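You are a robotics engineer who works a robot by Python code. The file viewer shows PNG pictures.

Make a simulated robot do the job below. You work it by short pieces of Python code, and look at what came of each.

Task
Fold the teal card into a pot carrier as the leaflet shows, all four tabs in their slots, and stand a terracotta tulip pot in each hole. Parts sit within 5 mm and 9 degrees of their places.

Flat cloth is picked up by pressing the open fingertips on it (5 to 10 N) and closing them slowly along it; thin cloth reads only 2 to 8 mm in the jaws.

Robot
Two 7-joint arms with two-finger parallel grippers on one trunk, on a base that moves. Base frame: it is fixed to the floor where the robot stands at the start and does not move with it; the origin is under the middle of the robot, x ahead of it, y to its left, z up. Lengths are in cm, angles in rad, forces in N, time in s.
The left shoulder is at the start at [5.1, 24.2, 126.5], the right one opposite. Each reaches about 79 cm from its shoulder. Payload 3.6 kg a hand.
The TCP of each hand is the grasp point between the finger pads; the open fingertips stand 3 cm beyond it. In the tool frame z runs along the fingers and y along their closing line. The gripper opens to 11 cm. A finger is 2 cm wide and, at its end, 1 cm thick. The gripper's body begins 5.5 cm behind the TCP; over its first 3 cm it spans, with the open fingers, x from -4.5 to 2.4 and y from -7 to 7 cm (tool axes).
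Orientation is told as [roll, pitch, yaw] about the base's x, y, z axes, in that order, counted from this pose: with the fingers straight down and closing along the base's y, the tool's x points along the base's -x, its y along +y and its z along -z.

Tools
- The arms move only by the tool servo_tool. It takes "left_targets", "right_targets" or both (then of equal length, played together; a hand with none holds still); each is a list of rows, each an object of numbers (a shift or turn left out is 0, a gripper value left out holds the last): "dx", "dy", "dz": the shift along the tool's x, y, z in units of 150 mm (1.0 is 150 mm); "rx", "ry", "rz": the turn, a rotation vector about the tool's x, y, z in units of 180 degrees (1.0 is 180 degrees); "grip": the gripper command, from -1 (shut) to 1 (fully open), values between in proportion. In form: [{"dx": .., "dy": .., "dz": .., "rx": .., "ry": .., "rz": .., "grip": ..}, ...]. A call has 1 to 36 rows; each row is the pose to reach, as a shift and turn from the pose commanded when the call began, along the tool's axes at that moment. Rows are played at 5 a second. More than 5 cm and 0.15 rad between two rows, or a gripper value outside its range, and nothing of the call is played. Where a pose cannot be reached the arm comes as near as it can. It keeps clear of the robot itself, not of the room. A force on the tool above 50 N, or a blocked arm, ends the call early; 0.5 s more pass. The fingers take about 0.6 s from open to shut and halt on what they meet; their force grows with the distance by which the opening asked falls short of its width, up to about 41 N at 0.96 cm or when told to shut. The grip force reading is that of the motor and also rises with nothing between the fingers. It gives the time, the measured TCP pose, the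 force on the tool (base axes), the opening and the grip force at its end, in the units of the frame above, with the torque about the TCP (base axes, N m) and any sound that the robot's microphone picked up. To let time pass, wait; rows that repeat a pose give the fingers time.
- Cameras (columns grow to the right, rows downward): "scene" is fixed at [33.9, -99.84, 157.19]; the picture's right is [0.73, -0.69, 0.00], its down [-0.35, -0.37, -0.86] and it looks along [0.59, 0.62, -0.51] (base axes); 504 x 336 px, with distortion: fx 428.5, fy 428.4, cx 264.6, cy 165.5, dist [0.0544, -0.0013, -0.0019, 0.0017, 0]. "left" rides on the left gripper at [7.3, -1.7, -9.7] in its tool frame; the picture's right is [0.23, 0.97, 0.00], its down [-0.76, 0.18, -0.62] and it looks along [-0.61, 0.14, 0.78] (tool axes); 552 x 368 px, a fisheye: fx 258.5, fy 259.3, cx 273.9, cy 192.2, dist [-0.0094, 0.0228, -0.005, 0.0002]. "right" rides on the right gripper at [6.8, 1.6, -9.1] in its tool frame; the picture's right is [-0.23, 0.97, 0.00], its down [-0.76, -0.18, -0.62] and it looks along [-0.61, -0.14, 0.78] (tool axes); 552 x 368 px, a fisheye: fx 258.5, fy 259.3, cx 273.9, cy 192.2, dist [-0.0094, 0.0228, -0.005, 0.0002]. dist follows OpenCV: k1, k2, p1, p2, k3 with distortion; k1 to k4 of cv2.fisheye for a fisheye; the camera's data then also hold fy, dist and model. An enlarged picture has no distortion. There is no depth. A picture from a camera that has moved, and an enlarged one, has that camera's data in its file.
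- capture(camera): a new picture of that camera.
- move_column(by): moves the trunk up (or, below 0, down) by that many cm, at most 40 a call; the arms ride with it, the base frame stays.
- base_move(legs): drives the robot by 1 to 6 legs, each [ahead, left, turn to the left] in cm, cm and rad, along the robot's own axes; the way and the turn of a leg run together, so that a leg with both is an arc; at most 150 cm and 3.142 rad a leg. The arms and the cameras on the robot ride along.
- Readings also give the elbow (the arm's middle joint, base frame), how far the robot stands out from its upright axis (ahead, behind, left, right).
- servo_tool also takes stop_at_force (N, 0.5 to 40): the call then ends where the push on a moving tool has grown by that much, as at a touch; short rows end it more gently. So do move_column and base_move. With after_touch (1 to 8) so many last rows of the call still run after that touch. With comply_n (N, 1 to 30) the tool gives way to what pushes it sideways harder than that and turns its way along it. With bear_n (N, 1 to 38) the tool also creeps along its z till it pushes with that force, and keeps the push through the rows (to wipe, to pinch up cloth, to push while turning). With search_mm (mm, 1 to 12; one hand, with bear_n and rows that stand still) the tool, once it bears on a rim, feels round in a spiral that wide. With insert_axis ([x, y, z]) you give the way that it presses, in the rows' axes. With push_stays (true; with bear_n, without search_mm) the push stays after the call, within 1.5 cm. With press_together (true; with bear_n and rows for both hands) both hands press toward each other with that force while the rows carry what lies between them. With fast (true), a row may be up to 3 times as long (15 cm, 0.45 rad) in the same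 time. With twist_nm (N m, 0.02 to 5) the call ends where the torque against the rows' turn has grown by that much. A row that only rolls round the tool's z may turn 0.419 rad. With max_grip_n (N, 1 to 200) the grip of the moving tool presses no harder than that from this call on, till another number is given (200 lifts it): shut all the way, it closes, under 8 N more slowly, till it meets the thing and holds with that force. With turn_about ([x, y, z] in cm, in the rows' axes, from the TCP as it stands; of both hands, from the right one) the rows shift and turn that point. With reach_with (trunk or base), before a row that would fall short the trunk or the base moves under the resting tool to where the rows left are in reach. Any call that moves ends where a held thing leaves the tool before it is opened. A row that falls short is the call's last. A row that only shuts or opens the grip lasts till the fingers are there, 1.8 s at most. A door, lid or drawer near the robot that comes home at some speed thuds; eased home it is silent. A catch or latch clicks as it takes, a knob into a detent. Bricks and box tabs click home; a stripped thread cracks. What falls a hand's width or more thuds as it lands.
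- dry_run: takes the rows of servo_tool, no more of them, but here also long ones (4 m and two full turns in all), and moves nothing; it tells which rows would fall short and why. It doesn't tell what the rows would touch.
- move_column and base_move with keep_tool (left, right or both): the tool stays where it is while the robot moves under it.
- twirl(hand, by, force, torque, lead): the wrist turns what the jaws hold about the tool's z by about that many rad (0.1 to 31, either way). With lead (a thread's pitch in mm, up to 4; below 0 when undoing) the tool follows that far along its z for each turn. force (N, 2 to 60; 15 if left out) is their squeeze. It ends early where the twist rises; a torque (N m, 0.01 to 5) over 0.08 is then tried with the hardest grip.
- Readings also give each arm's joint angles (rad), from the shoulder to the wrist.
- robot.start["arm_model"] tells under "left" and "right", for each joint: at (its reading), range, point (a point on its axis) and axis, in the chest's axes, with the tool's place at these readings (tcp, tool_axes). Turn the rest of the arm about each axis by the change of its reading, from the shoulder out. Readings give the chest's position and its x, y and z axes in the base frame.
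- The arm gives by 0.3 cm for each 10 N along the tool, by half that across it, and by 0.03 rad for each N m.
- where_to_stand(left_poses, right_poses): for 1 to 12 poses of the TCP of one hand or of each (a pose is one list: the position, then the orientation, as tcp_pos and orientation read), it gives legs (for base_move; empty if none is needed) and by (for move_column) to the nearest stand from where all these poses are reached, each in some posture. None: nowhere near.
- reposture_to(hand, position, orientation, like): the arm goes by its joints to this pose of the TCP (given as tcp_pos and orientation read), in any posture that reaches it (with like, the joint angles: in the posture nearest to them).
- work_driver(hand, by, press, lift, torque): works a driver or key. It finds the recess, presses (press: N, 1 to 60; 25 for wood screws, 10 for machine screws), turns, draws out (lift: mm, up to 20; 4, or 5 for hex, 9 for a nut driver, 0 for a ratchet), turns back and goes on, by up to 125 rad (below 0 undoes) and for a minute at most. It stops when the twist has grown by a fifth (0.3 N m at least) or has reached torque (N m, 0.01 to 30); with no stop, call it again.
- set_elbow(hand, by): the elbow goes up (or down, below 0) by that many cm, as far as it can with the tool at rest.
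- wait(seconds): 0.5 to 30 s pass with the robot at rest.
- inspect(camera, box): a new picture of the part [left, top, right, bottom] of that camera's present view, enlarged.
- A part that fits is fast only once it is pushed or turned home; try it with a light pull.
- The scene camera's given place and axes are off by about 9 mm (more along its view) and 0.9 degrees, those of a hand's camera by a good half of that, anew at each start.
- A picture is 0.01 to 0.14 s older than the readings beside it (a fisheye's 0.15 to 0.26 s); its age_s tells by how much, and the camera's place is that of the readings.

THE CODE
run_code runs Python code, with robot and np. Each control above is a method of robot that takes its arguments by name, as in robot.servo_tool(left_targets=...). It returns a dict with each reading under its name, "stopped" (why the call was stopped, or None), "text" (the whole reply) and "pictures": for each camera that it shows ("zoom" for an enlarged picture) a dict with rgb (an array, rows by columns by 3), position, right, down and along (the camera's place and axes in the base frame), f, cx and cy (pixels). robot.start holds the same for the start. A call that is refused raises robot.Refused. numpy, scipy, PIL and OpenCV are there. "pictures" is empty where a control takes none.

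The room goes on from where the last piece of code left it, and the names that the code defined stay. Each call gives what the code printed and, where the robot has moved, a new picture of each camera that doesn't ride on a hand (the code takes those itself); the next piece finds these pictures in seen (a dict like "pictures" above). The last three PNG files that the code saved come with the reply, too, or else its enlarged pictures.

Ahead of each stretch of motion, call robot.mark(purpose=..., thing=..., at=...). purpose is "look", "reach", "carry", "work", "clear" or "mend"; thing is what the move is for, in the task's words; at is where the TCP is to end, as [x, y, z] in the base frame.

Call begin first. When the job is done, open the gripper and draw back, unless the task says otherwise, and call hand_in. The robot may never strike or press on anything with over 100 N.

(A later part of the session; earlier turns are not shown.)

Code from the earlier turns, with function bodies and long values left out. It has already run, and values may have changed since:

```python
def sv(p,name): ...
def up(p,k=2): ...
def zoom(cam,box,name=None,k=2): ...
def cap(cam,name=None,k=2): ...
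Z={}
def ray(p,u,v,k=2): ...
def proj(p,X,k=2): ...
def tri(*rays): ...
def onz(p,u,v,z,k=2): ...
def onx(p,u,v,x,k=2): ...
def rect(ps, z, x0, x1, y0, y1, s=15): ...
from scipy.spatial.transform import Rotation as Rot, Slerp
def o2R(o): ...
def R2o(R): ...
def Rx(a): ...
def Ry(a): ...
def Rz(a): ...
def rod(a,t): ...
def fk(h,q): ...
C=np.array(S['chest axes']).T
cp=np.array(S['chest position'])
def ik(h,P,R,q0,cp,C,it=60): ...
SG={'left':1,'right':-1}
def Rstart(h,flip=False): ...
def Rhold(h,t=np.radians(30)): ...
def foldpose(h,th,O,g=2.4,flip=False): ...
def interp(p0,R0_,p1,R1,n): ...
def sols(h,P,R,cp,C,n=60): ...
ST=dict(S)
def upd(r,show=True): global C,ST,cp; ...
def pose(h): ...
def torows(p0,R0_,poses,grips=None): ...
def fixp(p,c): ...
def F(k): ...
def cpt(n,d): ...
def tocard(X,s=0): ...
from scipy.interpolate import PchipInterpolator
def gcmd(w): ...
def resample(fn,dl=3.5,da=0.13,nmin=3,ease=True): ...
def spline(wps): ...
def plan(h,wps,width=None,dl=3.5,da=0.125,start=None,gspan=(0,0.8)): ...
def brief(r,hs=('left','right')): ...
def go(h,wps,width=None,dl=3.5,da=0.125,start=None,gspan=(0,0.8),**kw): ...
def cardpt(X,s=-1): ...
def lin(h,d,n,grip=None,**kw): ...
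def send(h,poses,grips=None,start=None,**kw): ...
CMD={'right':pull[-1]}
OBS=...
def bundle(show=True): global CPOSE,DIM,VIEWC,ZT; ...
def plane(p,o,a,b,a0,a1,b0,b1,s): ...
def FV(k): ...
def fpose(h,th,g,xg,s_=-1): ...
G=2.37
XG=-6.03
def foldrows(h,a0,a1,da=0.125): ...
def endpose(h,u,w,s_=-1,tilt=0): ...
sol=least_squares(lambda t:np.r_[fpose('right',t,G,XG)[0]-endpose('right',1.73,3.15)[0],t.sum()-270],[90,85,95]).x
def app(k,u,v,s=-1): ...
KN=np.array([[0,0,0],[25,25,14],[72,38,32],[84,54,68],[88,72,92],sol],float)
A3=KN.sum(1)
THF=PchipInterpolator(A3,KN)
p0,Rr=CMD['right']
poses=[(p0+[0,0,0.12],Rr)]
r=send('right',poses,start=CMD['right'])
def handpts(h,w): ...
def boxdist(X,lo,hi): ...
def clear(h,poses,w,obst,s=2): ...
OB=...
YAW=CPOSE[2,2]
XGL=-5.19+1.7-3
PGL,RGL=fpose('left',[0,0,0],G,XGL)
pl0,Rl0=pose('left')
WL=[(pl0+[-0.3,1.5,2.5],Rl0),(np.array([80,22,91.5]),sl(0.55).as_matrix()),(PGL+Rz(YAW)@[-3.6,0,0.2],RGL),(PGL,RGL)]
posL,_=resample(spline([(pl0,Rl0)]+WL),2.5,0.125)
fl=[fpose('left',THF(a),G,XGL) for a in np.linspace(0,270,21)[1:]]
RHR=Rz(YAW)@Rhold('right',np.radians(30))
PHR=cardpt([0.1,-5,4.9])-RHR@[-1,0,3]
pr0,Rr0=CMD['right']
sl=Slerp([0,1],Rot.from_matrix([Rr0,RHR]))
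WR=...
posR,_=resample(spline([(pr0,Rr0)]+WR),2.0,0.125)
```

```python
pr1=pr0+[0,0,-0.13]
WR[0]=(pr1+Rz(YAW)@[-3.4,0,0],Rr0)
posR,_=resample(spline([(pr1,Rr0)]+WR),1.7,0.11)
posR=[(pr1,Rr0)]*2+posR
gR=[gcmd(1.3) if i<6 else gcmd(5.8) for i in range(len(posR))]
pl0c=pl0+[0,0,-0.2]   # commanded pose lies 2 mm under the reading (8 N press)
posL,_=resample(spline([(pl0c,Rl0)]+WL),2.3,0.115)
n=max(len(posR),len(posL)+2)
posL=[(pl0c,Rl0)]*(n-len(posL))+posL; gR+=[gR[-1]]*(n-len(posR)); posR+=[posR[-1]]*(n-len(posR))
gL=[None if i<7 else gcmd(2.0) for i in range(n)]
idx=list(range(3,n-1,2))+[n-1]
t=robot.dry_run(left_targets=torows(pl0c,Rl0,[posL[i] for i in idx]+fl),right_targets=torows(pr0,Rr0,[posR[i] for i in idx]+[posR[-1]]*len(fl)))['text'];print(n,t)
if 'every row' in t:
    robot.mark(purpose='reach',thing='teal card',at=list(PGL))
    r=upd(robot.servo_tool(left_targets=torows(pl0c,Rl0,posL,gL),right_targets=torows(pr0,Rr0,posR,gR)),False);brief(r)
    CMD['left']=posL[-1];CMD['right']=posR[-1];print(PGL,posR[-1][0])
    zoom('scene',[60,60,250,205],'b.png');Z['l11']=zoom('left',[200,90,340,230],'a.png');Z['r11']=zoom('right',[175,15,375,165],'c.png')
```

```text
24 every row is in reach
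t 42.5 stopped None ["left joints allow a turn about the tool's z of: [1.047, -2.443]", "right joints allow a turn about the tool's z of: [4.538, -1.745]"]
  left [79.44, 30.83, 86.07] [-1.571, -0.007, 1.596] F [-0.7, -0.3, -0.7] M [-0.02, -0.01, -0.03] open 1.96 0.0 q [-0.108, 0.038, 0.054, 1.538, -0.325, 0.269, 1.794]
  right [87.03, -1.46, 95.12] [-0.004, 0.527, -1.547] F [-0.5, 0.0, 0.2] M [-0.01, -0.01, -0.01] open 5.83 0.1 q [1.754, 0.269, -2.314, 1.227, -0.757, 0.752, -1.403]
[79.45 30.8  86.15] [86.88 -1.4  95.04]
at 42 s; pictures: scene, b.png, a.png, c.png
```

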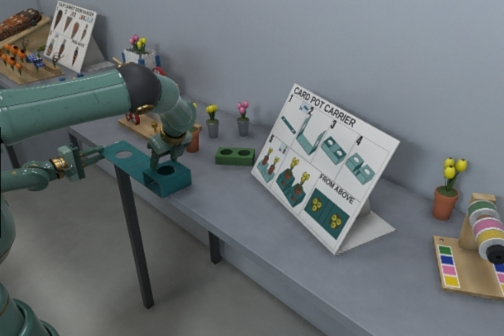

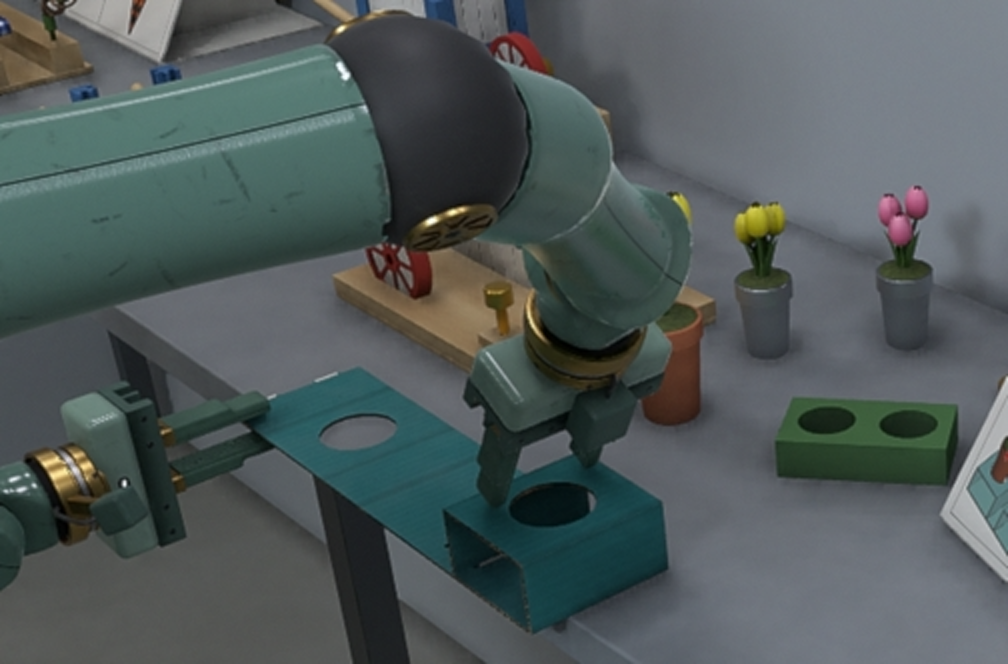

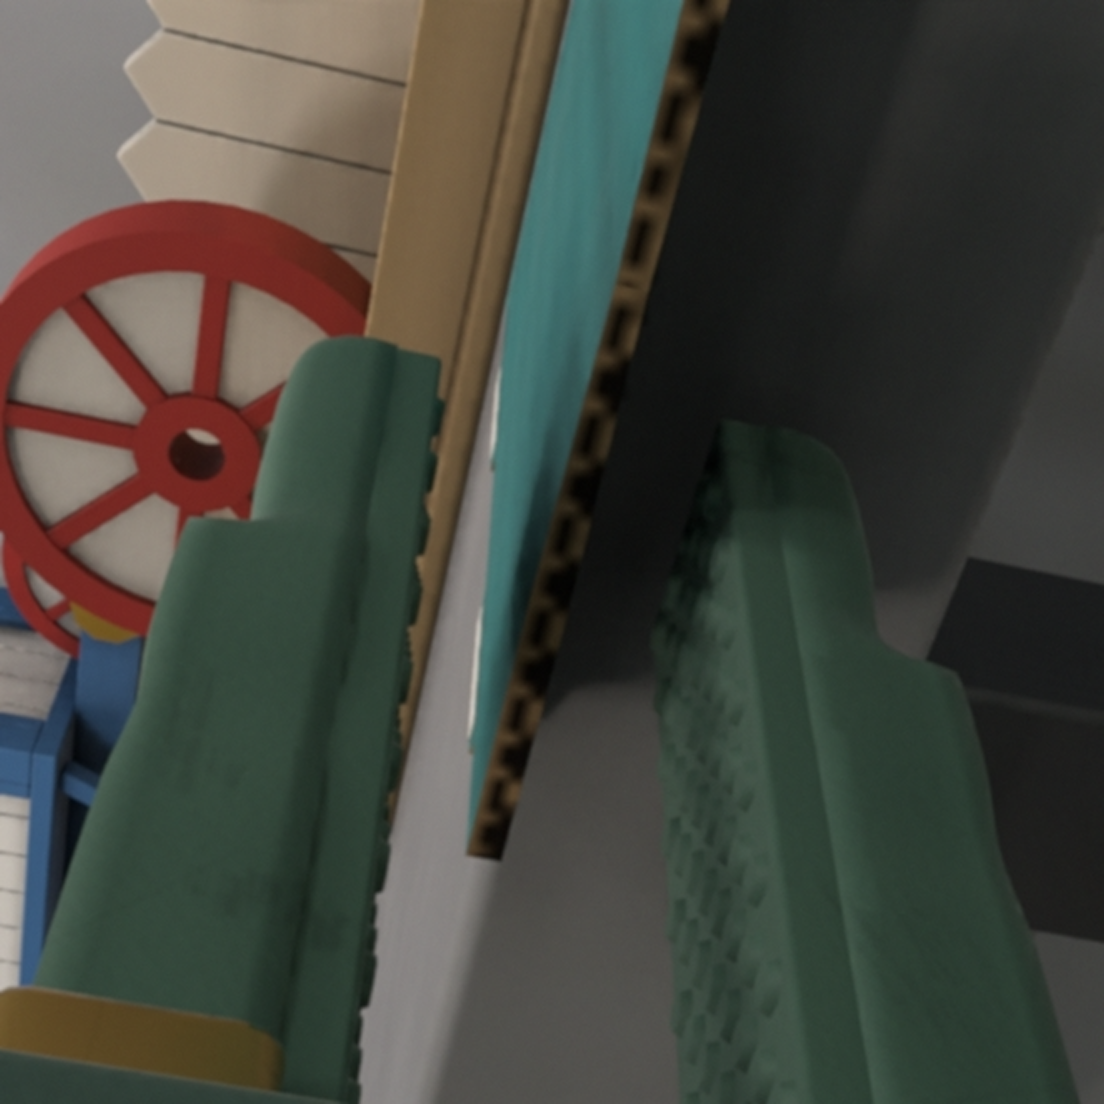

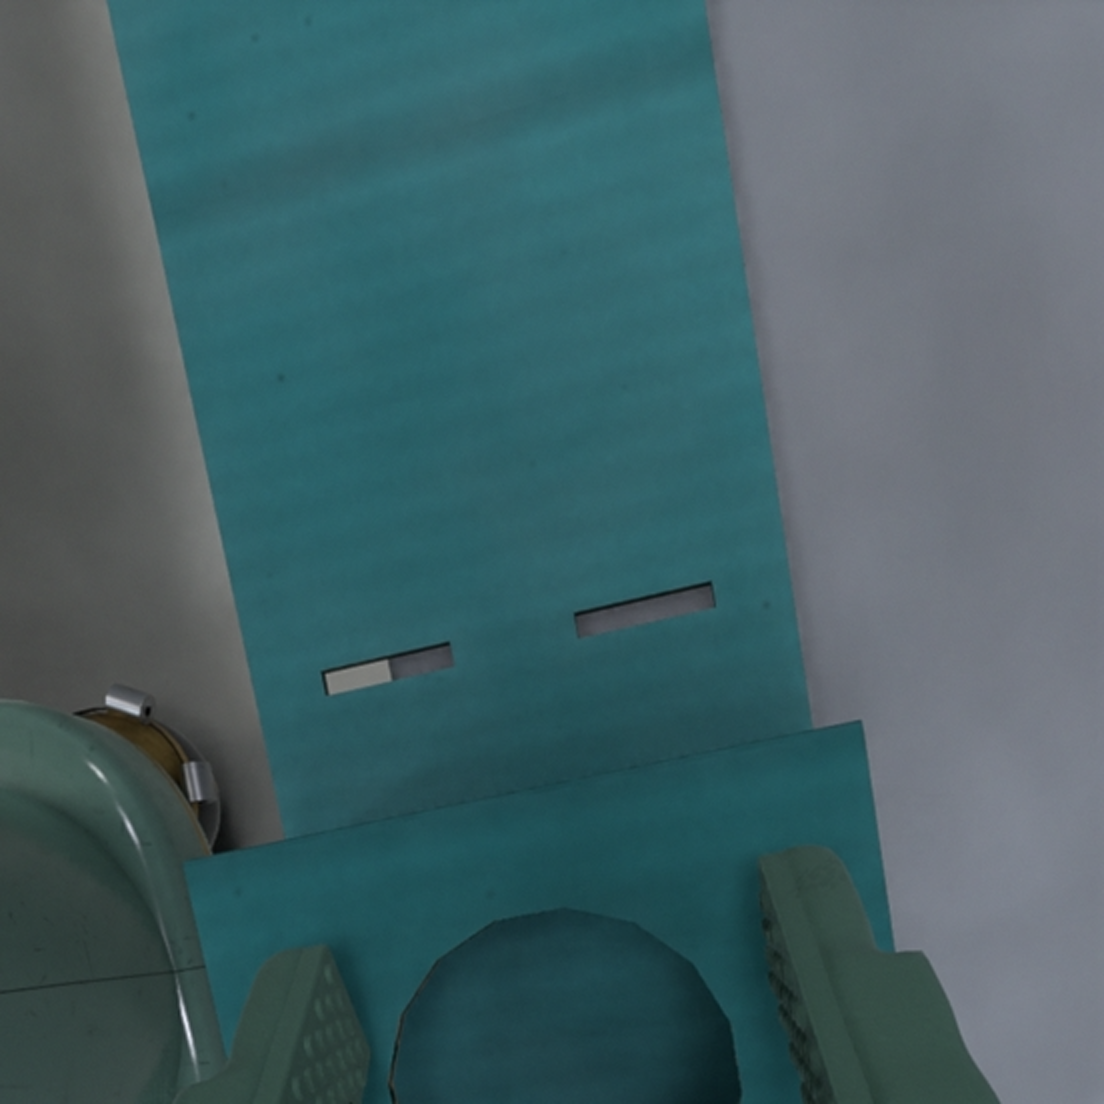

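```python
p0,Rr=CMD['right']
robot.mark(purpose='work',thing='teal card',at=list(PHR))
poses=[(p0+[0,0,-d],Rr) for d in (0.25,0.45,0.6,0.72,0.84,0.96,1.08,1.2)]
r=send('right',poses,start=CMD['right'],stop_at_force=9)
Z['l12']=zoom('left',[200,90,340,230],'a.png');Z['r12']=zoom('right',[175,15,375,165],'c.png');Z['s12']=zoom('scene',[95,135,200,205],'b.png')
```

```text
t 44.8 stopped stopped in row 8 (right hand): the force on the tool changed by as much as was asked; the commanded pose now lies on the row's line, as far along as the tool got ["right joints allow a turn about the tool's z of: [4.538, -1.745]", "stopped in row 8 (right hand): the force on the tool changed by as much as was asked; the commanded pose now lies on the row's line, as far along as the tool got"]
  left [79.42, 30.85, 86.08] [-1.571, -0.007, 1.596] F [0.2, -0.4, -0.5] M [0.02, 0.01, -0.01] open 1.96 0.0 q [-0.108, 0.038, 0.054, 1.541, -0.323, 0.267, 1.794]
  right [87.15, -1.49, 94.28] [0.0, 0.532, -1.546] F [-0.1, 0.9, 1.7] M [0.0, -0.05, 0.02] open 5.83 0.0 q [1.702, 0.29, -2.246, 1.206, -0.852, 0.77, -1.375]
at 45 s; pictures: scene, a.png, c.png, b.png
```

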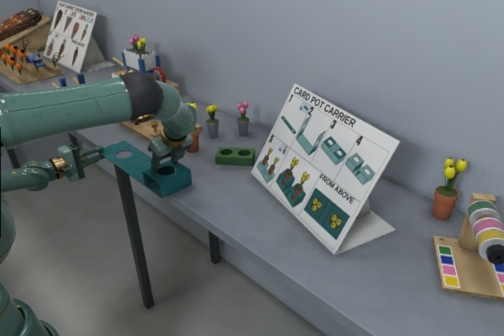

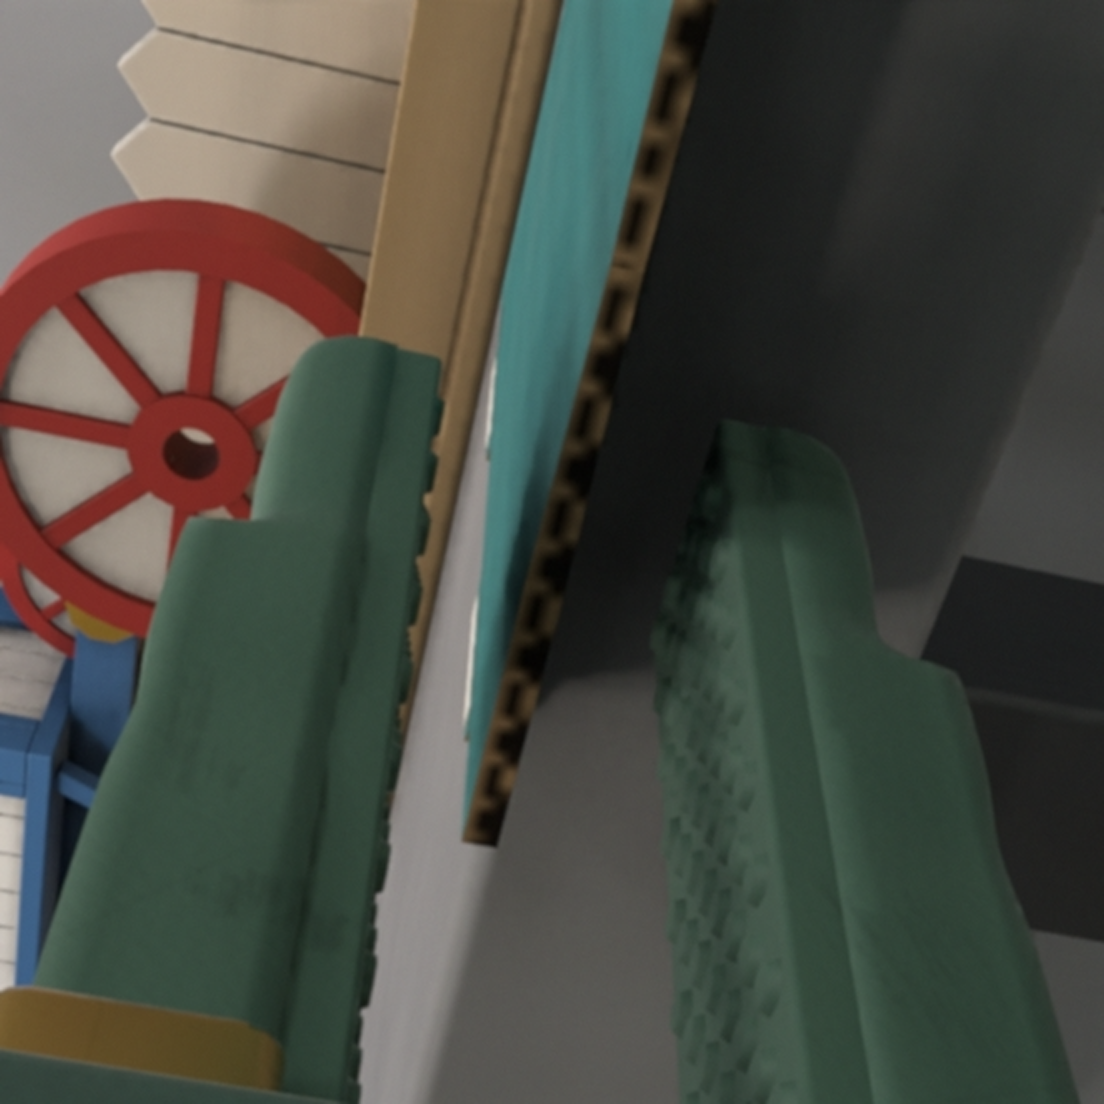

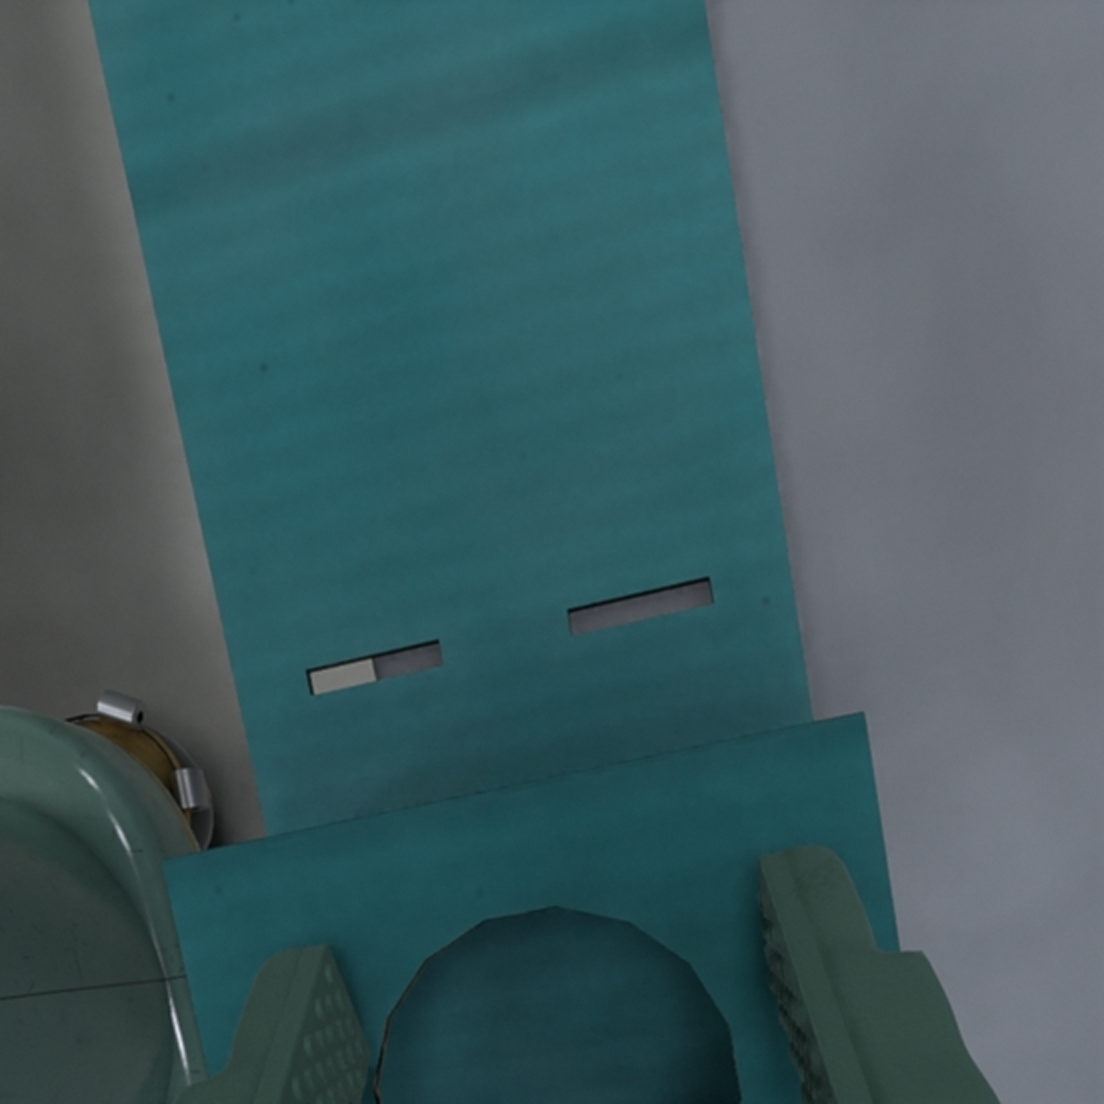

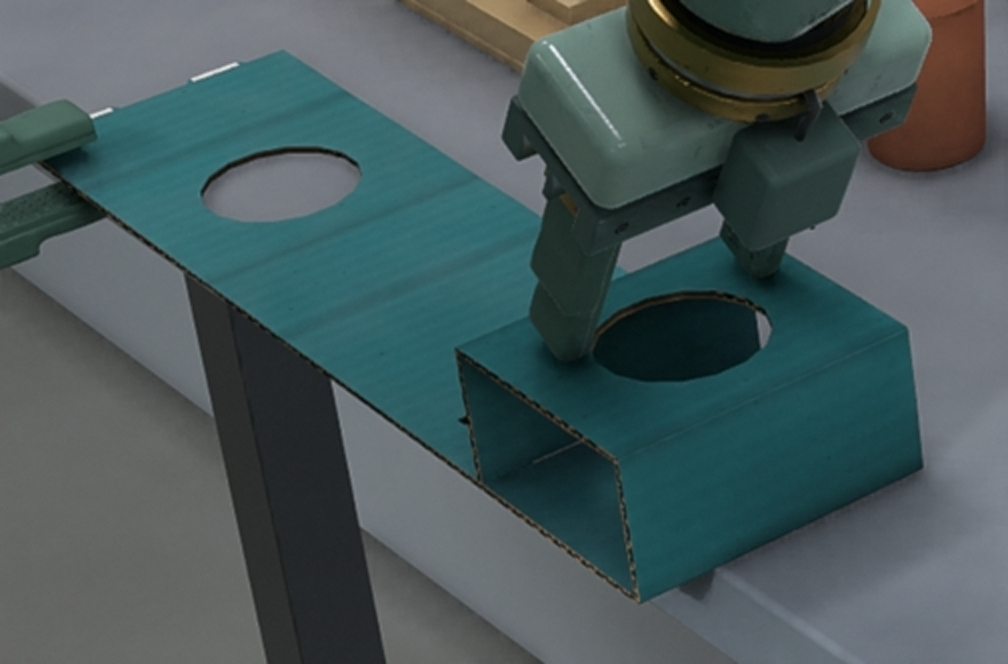

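```python
r=lin('right',[0,0,-0.19],2)
OBS+=[(3,'NL','l12',463,841),(3,'FL','l12',503,277),(3,'Ln0','r12',308,683),(3,'Ln1','r12',441,653),(3,'Lf0','r12',569,623),(3,'Lf1','r12',712,589),(3,'FL','s12',284,50)]
bundle()
print(tocard(CMD['left'][0],3),tocard(pose('left')[0],3))
p=Z['l12'];print('corner in hand',pose('left')[1].T@(onz(F('l12'),463,841,ZT)-pose('left')[0]))
zoom('left',[200,90,340,230],'a.png');
```

```text
t 45.3 stopped None ["right joints allow a turn about the tool's z of: [4.538, -1.745]"]
  left [79.42, 30.85, 86.08] [-1.571, -0.007, 1.596] F [0.3, 0.0, -0.4] M [0.04, 0.03, 0.04] open 1.96 0.1 q [-0.108, 0.038, 0.054, 1.539, -0.323, 0.267, 1.794]
  right [87.1, -1.47, 94.28] [0.001, 0.521, -1.545] F [1.8, 0.6, 6.0] M [0.05, -0.01, -0.03] open 5.83 0.1 q [1.71, 0.284, -2.257, 1.213, -0.857, 0.764, -1.36]
{'scene': array([ 0.011,  0.339,  1.962, -0.   , -0.004,  0.005]), 'left': array([ 0.063,  0.331,  0.117, -0.003,  0.007, -0.005]), 'right': array([-0.218, -0.28 , -2.05 , -0.001,  0.001, -0.005])}
dim [ 5.197 29.138  1.731  1.206  3.791] [0.017 0.052 0.006 0.005 0.011] z 86.22794068983522 0.03602685019218554 fg [0.955 2.999]
poses [[91.448  4.554  0.036]
 [86.98   4.208  0.076]
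 [86.657  4.197  0.026]
 [86.413  4.196  0.015]] [0.066 0.051 0.002 0.071 0.054 0.002 0.072 0.055 0.003 0.086 0.079 0.003]
rms 0.48734842135894096 1.7815938679759302
[[-0.014 -0.005  0.002]
 [ 0.099 -0.019 -0.053]
 [ 0.017 -0.017 -0.111]
 [ 0.045 -0.003 -0.006]
 [ 0.039 -0.091 -0.178]
 [-0.028 -0.032 -0.105]
 [ 0.025 -0.053 -0.012]
 [ 0.041  0.092 -0.08 ]
 [ 0.015  0.009  0.089]
 [-0.128 -0.026  0.084]
 [-0.008 -0.054  0.155]
 [-0.041  0.044  0.074]]
[-6.56 26.71 -0.08] [-6.59 26.76 -0.15]
corner in hand [-2.38 -0.13  1.37]
at 45 s; pictures: scene, a.png
```

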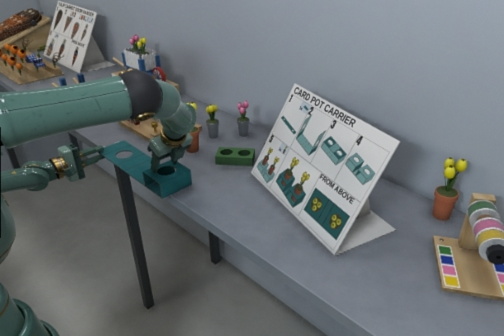

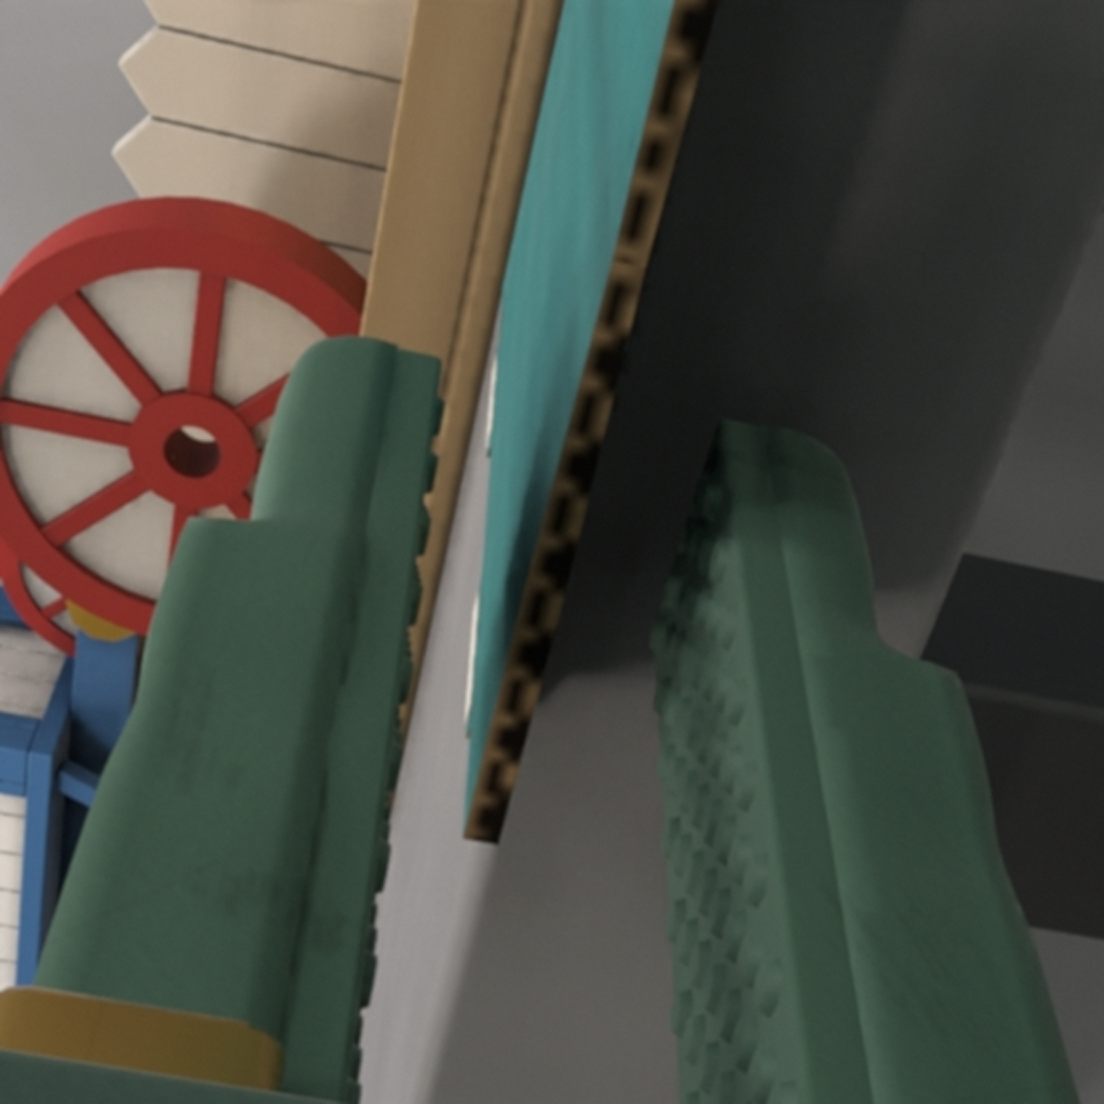

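```python
XG=-6.54;G=2.37
st=fpose('left',[0,0,0],G,XG)
full,_=resample(lambda t:fpose('left',THF(A3[-1]*t),G,XG),dl=2.0,da=0.13)
poses=[st,st]+full;gr=[None]+[-1]*(len(poses)-1)
print(len(poses),robot.dry_run(left_targets=torows(*CMD['left'],poses[::2]+[poses[-1]]))['text'])
p1=[st,st]+foldrows('left',0,135)
robot.mark(purpose='work',thing='teal card',at=list(p1[-1][0]))
pr_,Rr_=pose('right')
r=send('left',p1,[None]+[-1]*(len(p1)-1),start=CMD['left'],right_targets=torows(pr_,Rr_,[(pr_+[0,0,-0.08],Rr_)]*len(p1)));CMD['left']=p1[-1]
ok=(not r['stopped']) and np.linalg.norm(r['left_ft_force'])<5 and r['left_opening']>0.1
zoom('scene',[60,60,250,205],'c.png')
if ok:
    p2,_=resample(lambda t:fpose('left',THF(135+(A3[-1]-135)*t),G,XG),dl=1.5,da=0.125)
    robot.mark(purpose='work',thing='teal card',at=list(p2[-1][0]))
    r=send('left',p2,start=CMD['left']);CMD['left']=p2[-1]
    print(p2[-1][0],Rot.from_matrix(pose('left')[1]@p2[-1][1].T).as_rotvec()*1000)
Z['r13']=zoom('right',[210,60,340,150],'a.png');Z['s13']=zoom('scene',[120,145,174,187],'b.png')
```

```text
41 every row is in reach
t 50.6 stopped None ["left joints allow a turn about the tool's z of: [5.585, -1.047]", "right joints allow a turn about the tool's z of: [4.538, -1.745]"]
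  left [79.77, 12.11, 100.63] [1.566, -0.758, -1.555] F [0.4, 1.2, -2.3] M [-0.13, 0.06, 0.24] open 0.17 41.0 q [0.101, 0.171, -0.7, 1.955, -0.88, -0.895, 0.579]
  right [87.01, -1.53, 94.43] [0.0, 0.525, -1.553] F [-0.5, -1.6, 9.4] M [0.03, 0.02, -0.18] open 5.83 0.1 q [1.709, 0.288, -2.253, 1.215, -0.855, 0.763, -1.356]
t 55.2 stopped None ["left joints allow a turn about the tool's z of: [3.142, -4.189]"]
  left [79.88, 5.95, 89.14] [-1.582, 1.562, 1.568] F [0.3, 0.7, -0.8] M [-0.05, -0.15, 0.18] open 0.17 40.8 q [0.407, 0.187, -1.218, 1.424, -0.932, -1.304, -1.0]
  right [87.05, -1.58, 94.31] [-0.001, 0.527, -1.547] F [0.3, 0.8, 6.6] M [0.03, 0.03, -0.07] open 5.83 0.1 q [1.705, 0.288, -2.251, 1.211, -0.855, 0.764, -1.363]
[79.85  5.83 89.3 ] [ 8.8   0.   -6.65]
at 55 s; pictures: scene, c.png, a.png, b.png
```

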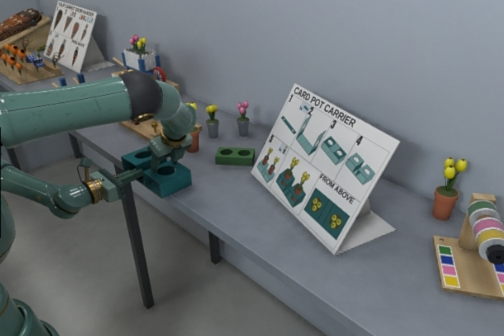

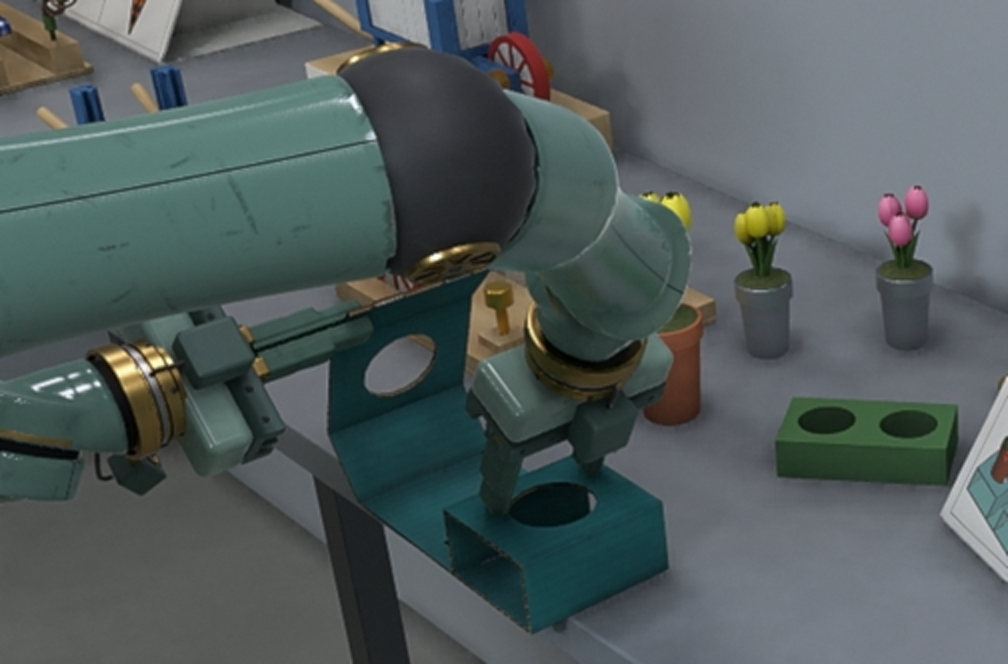

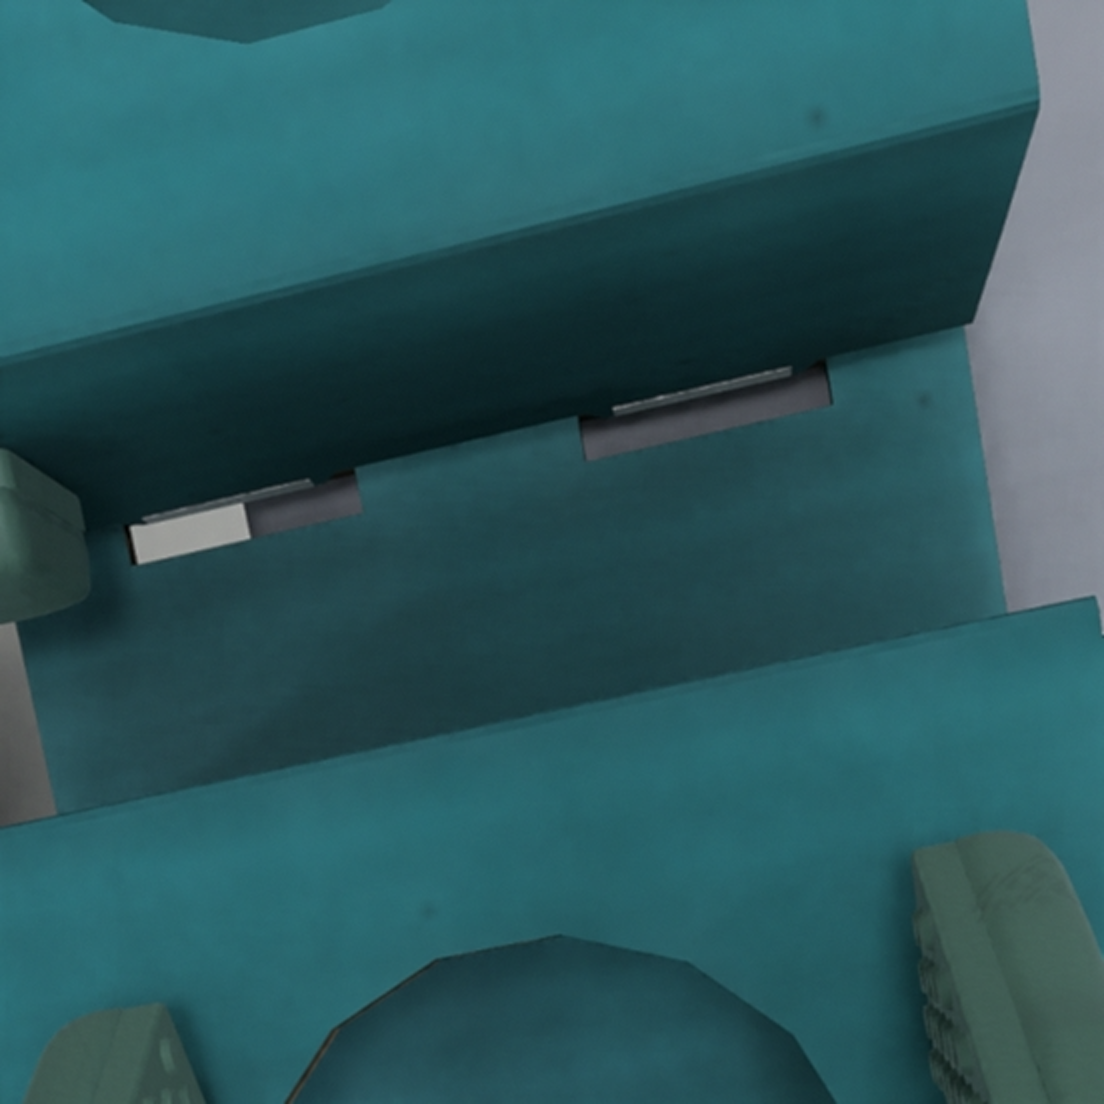

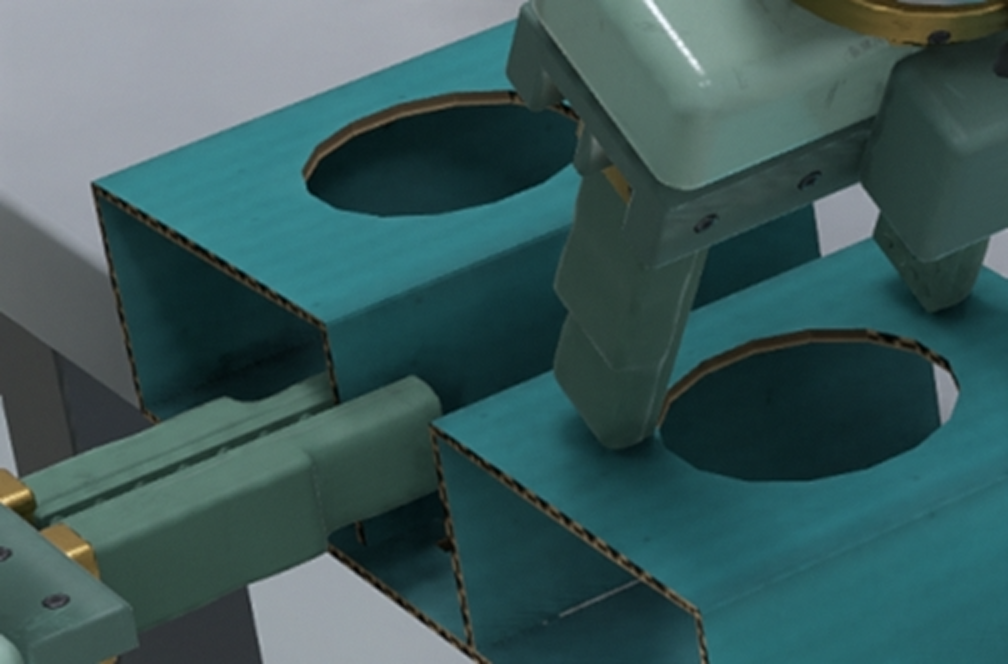

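```python
with np.printoptions(precision=3):
    for n,k,u,v in [('slot in','r13',833,404),('slot in','r13',586,462),('slot in','r13',361,514),('slot in','r13',133,566),('slot out','r13',826,361),('tab','r13',792,376),('tab','r13',614,415),('tab','r13',314,487),('tab','r13',142,523),('sh','s13',366,546),('sh','r13',973,322),('base','s13',470,645)]:
        print(n,k,*app(k,u,v))
```

```text
slot in r13 [3.872 1.531 0.   ] [0.074 0.253]
slot in r13 [1.263 1.517 0.   ] [-0.047  0.253]
slot in r13 [-1.197  1.512  0.   ] [-0.161  0.252]
slot in r13 [-3.773  1.513  0.   ] [-0.281  0.252]
slot out r13 [3.871 1.96  0.   ] [0.074 0.273]
tab r13 [3.507 1.892 0.   ] [0.057 0.27 ]
tab r13 [1.636 1.914 0.   ] [-0.03   0.271]
tab r13 [-1.642  1.889  0.   ] [-0.182  0.27 ]
tab r13 [-3.577  1.927  0.   ] [-0.272  0.272]
sh s13 [-4.6    2.734  0.   ] [0.695 1.506]
sh r13 [5.382 2.007 0.   ] [0.144 0.275]
base s13 [-4.987 -1.689  0.   ] [0.689 1.442]
at 55 s; pictures: none, as the robot has not moved
```

```python
p0,Rr=CMD['left']
poses=[(p0+[0,y,-d],Rr) for y,d in ((-0.12,0.03),(-0.21,0.1),(-0.21,0.22),(-0.21,0.34),(-0.21,0.46),(-0.21,0.56),(-0.21,0.65),(-0.21,0.72))]
robot.mark(purpose='work',thing='tabs',at=list(poses[-1][0]))
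r=send('left',poses,start=CMD['left'],stop_at_force=14)
CMD['left']=poses[-1] if not r['stopped'] else pose('left')
Z['r14']=zoom('right',[210,60,340,150],'a.png');Z['s14']=zoom('scene',[120,145,174,187],'b.png')
```

```text
t 57.0 stopped None ["left joints allow a turn about the tool's z of: [3.142, -4.014]", 'heard: click, click']
  left [79.95, 5.67, 88.51] [-1.605, 1.554, 1.548] F [1.8, 1.3, 3.1] M [0.14, -0.17, 0.24] open 0.17 41.0 q [0.407, 0.171, -1.223, 1.391, -0.946, -1.302, -0.983]
  right [87.03, -1.59, 94.31] [0.001, 0.525, -1.548] F [-0.3, -0.1, 6.9] M [0.06, 0.08, -0.04] open 5.83 0.1 q [1.703, 0.288, -2.251, 1.211, -0.855, 0.764, -1.365]
at 57 s; pictures: scene, a.png, b.png
```

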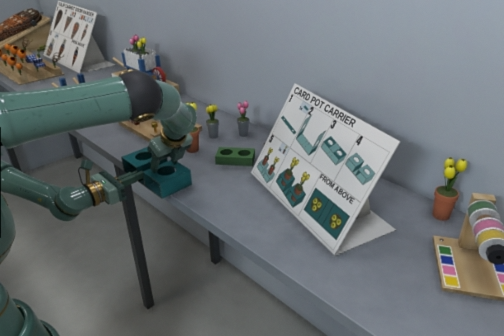

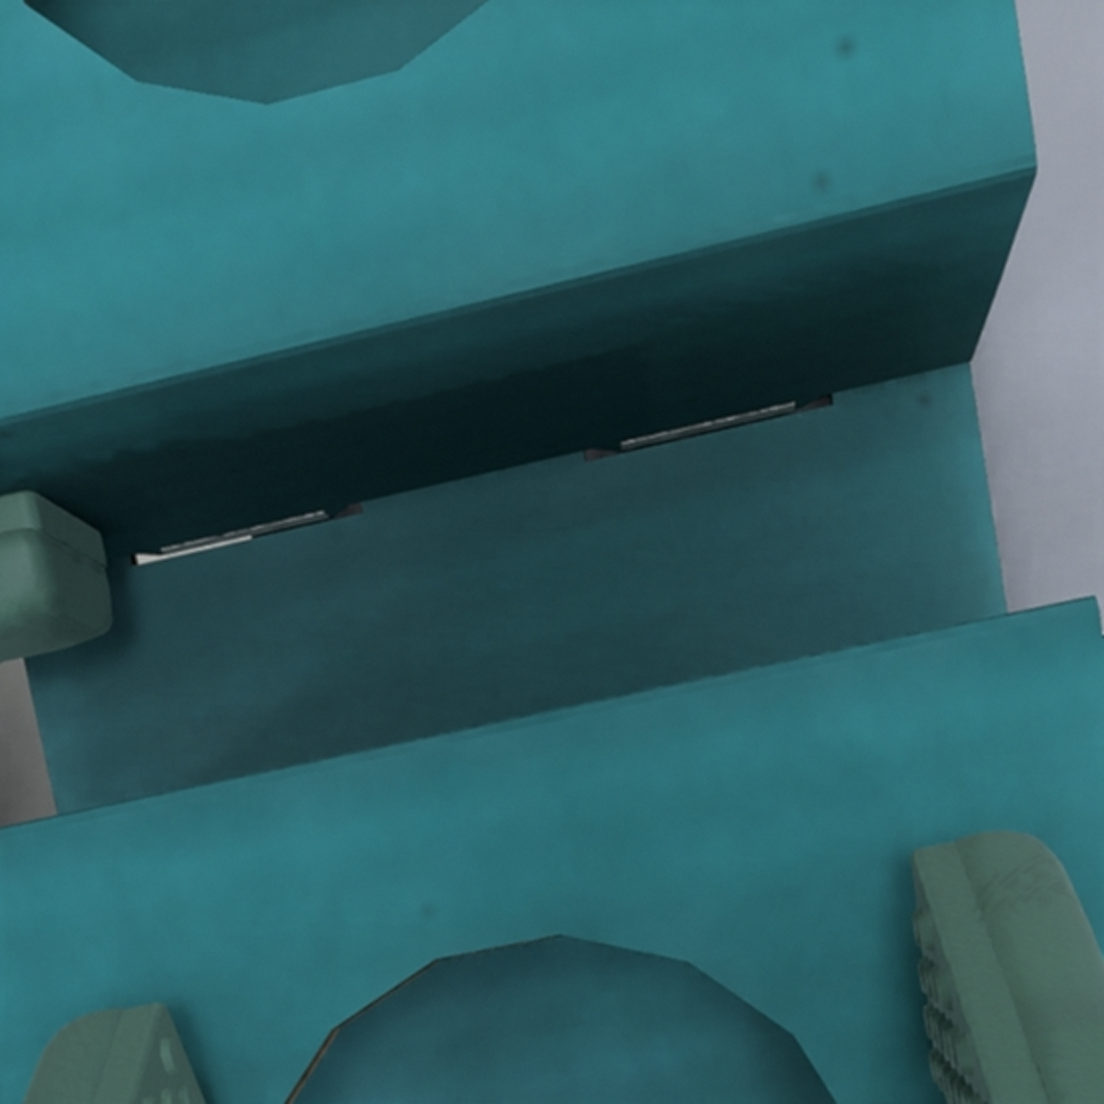

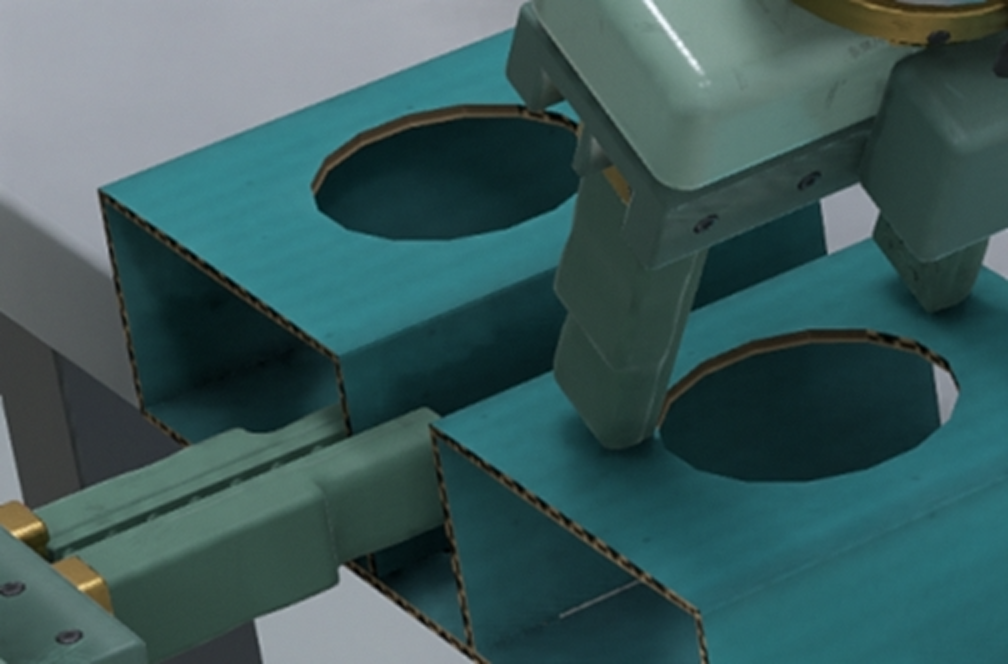

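```python
p0,Rr=CMD['left']
poses=[(p0+[0,0,d],Rr) for d in (0.15,0.27)]
robot.mark(purpose='work',thing='tabs',at=list(poses[-1][0]))
r=send('left',poses,start=CMD['left']);CMD['left']=poses[-1]
zoom('right',[210,60,340,150],'a.png');Z['sl']=zoom('scene',[245,120,385,258],'b.png');cap('left','c.png');
```

```text
t 57.8 stopped None ["left joints allow a turn about the tool's z of: [3.142, -4.014]"]
  left [79.87, 5.73, 88.59] [-1.552, 1.561, 1.6] F [1.1, 0.0, -0.9] M [-0.02, -0.03, 0.12] open 0.17 41.0 q [0.407, 0.173, -1.222, 1.396, -0.944, -1.302, -0.984]
  right [87.03, -1.59, 94.31] [0.0, 0.526, -1.548] F [0.3, 0.2, 7.5] M [0.06, 0.06, -0.08] open 5.83 0.1 q [1.705, 0.288, -2.253, 1.211, -0.855, 0.764, -1.363]
at 58 s; pictures: scene, a.png, b.png, c.png
```

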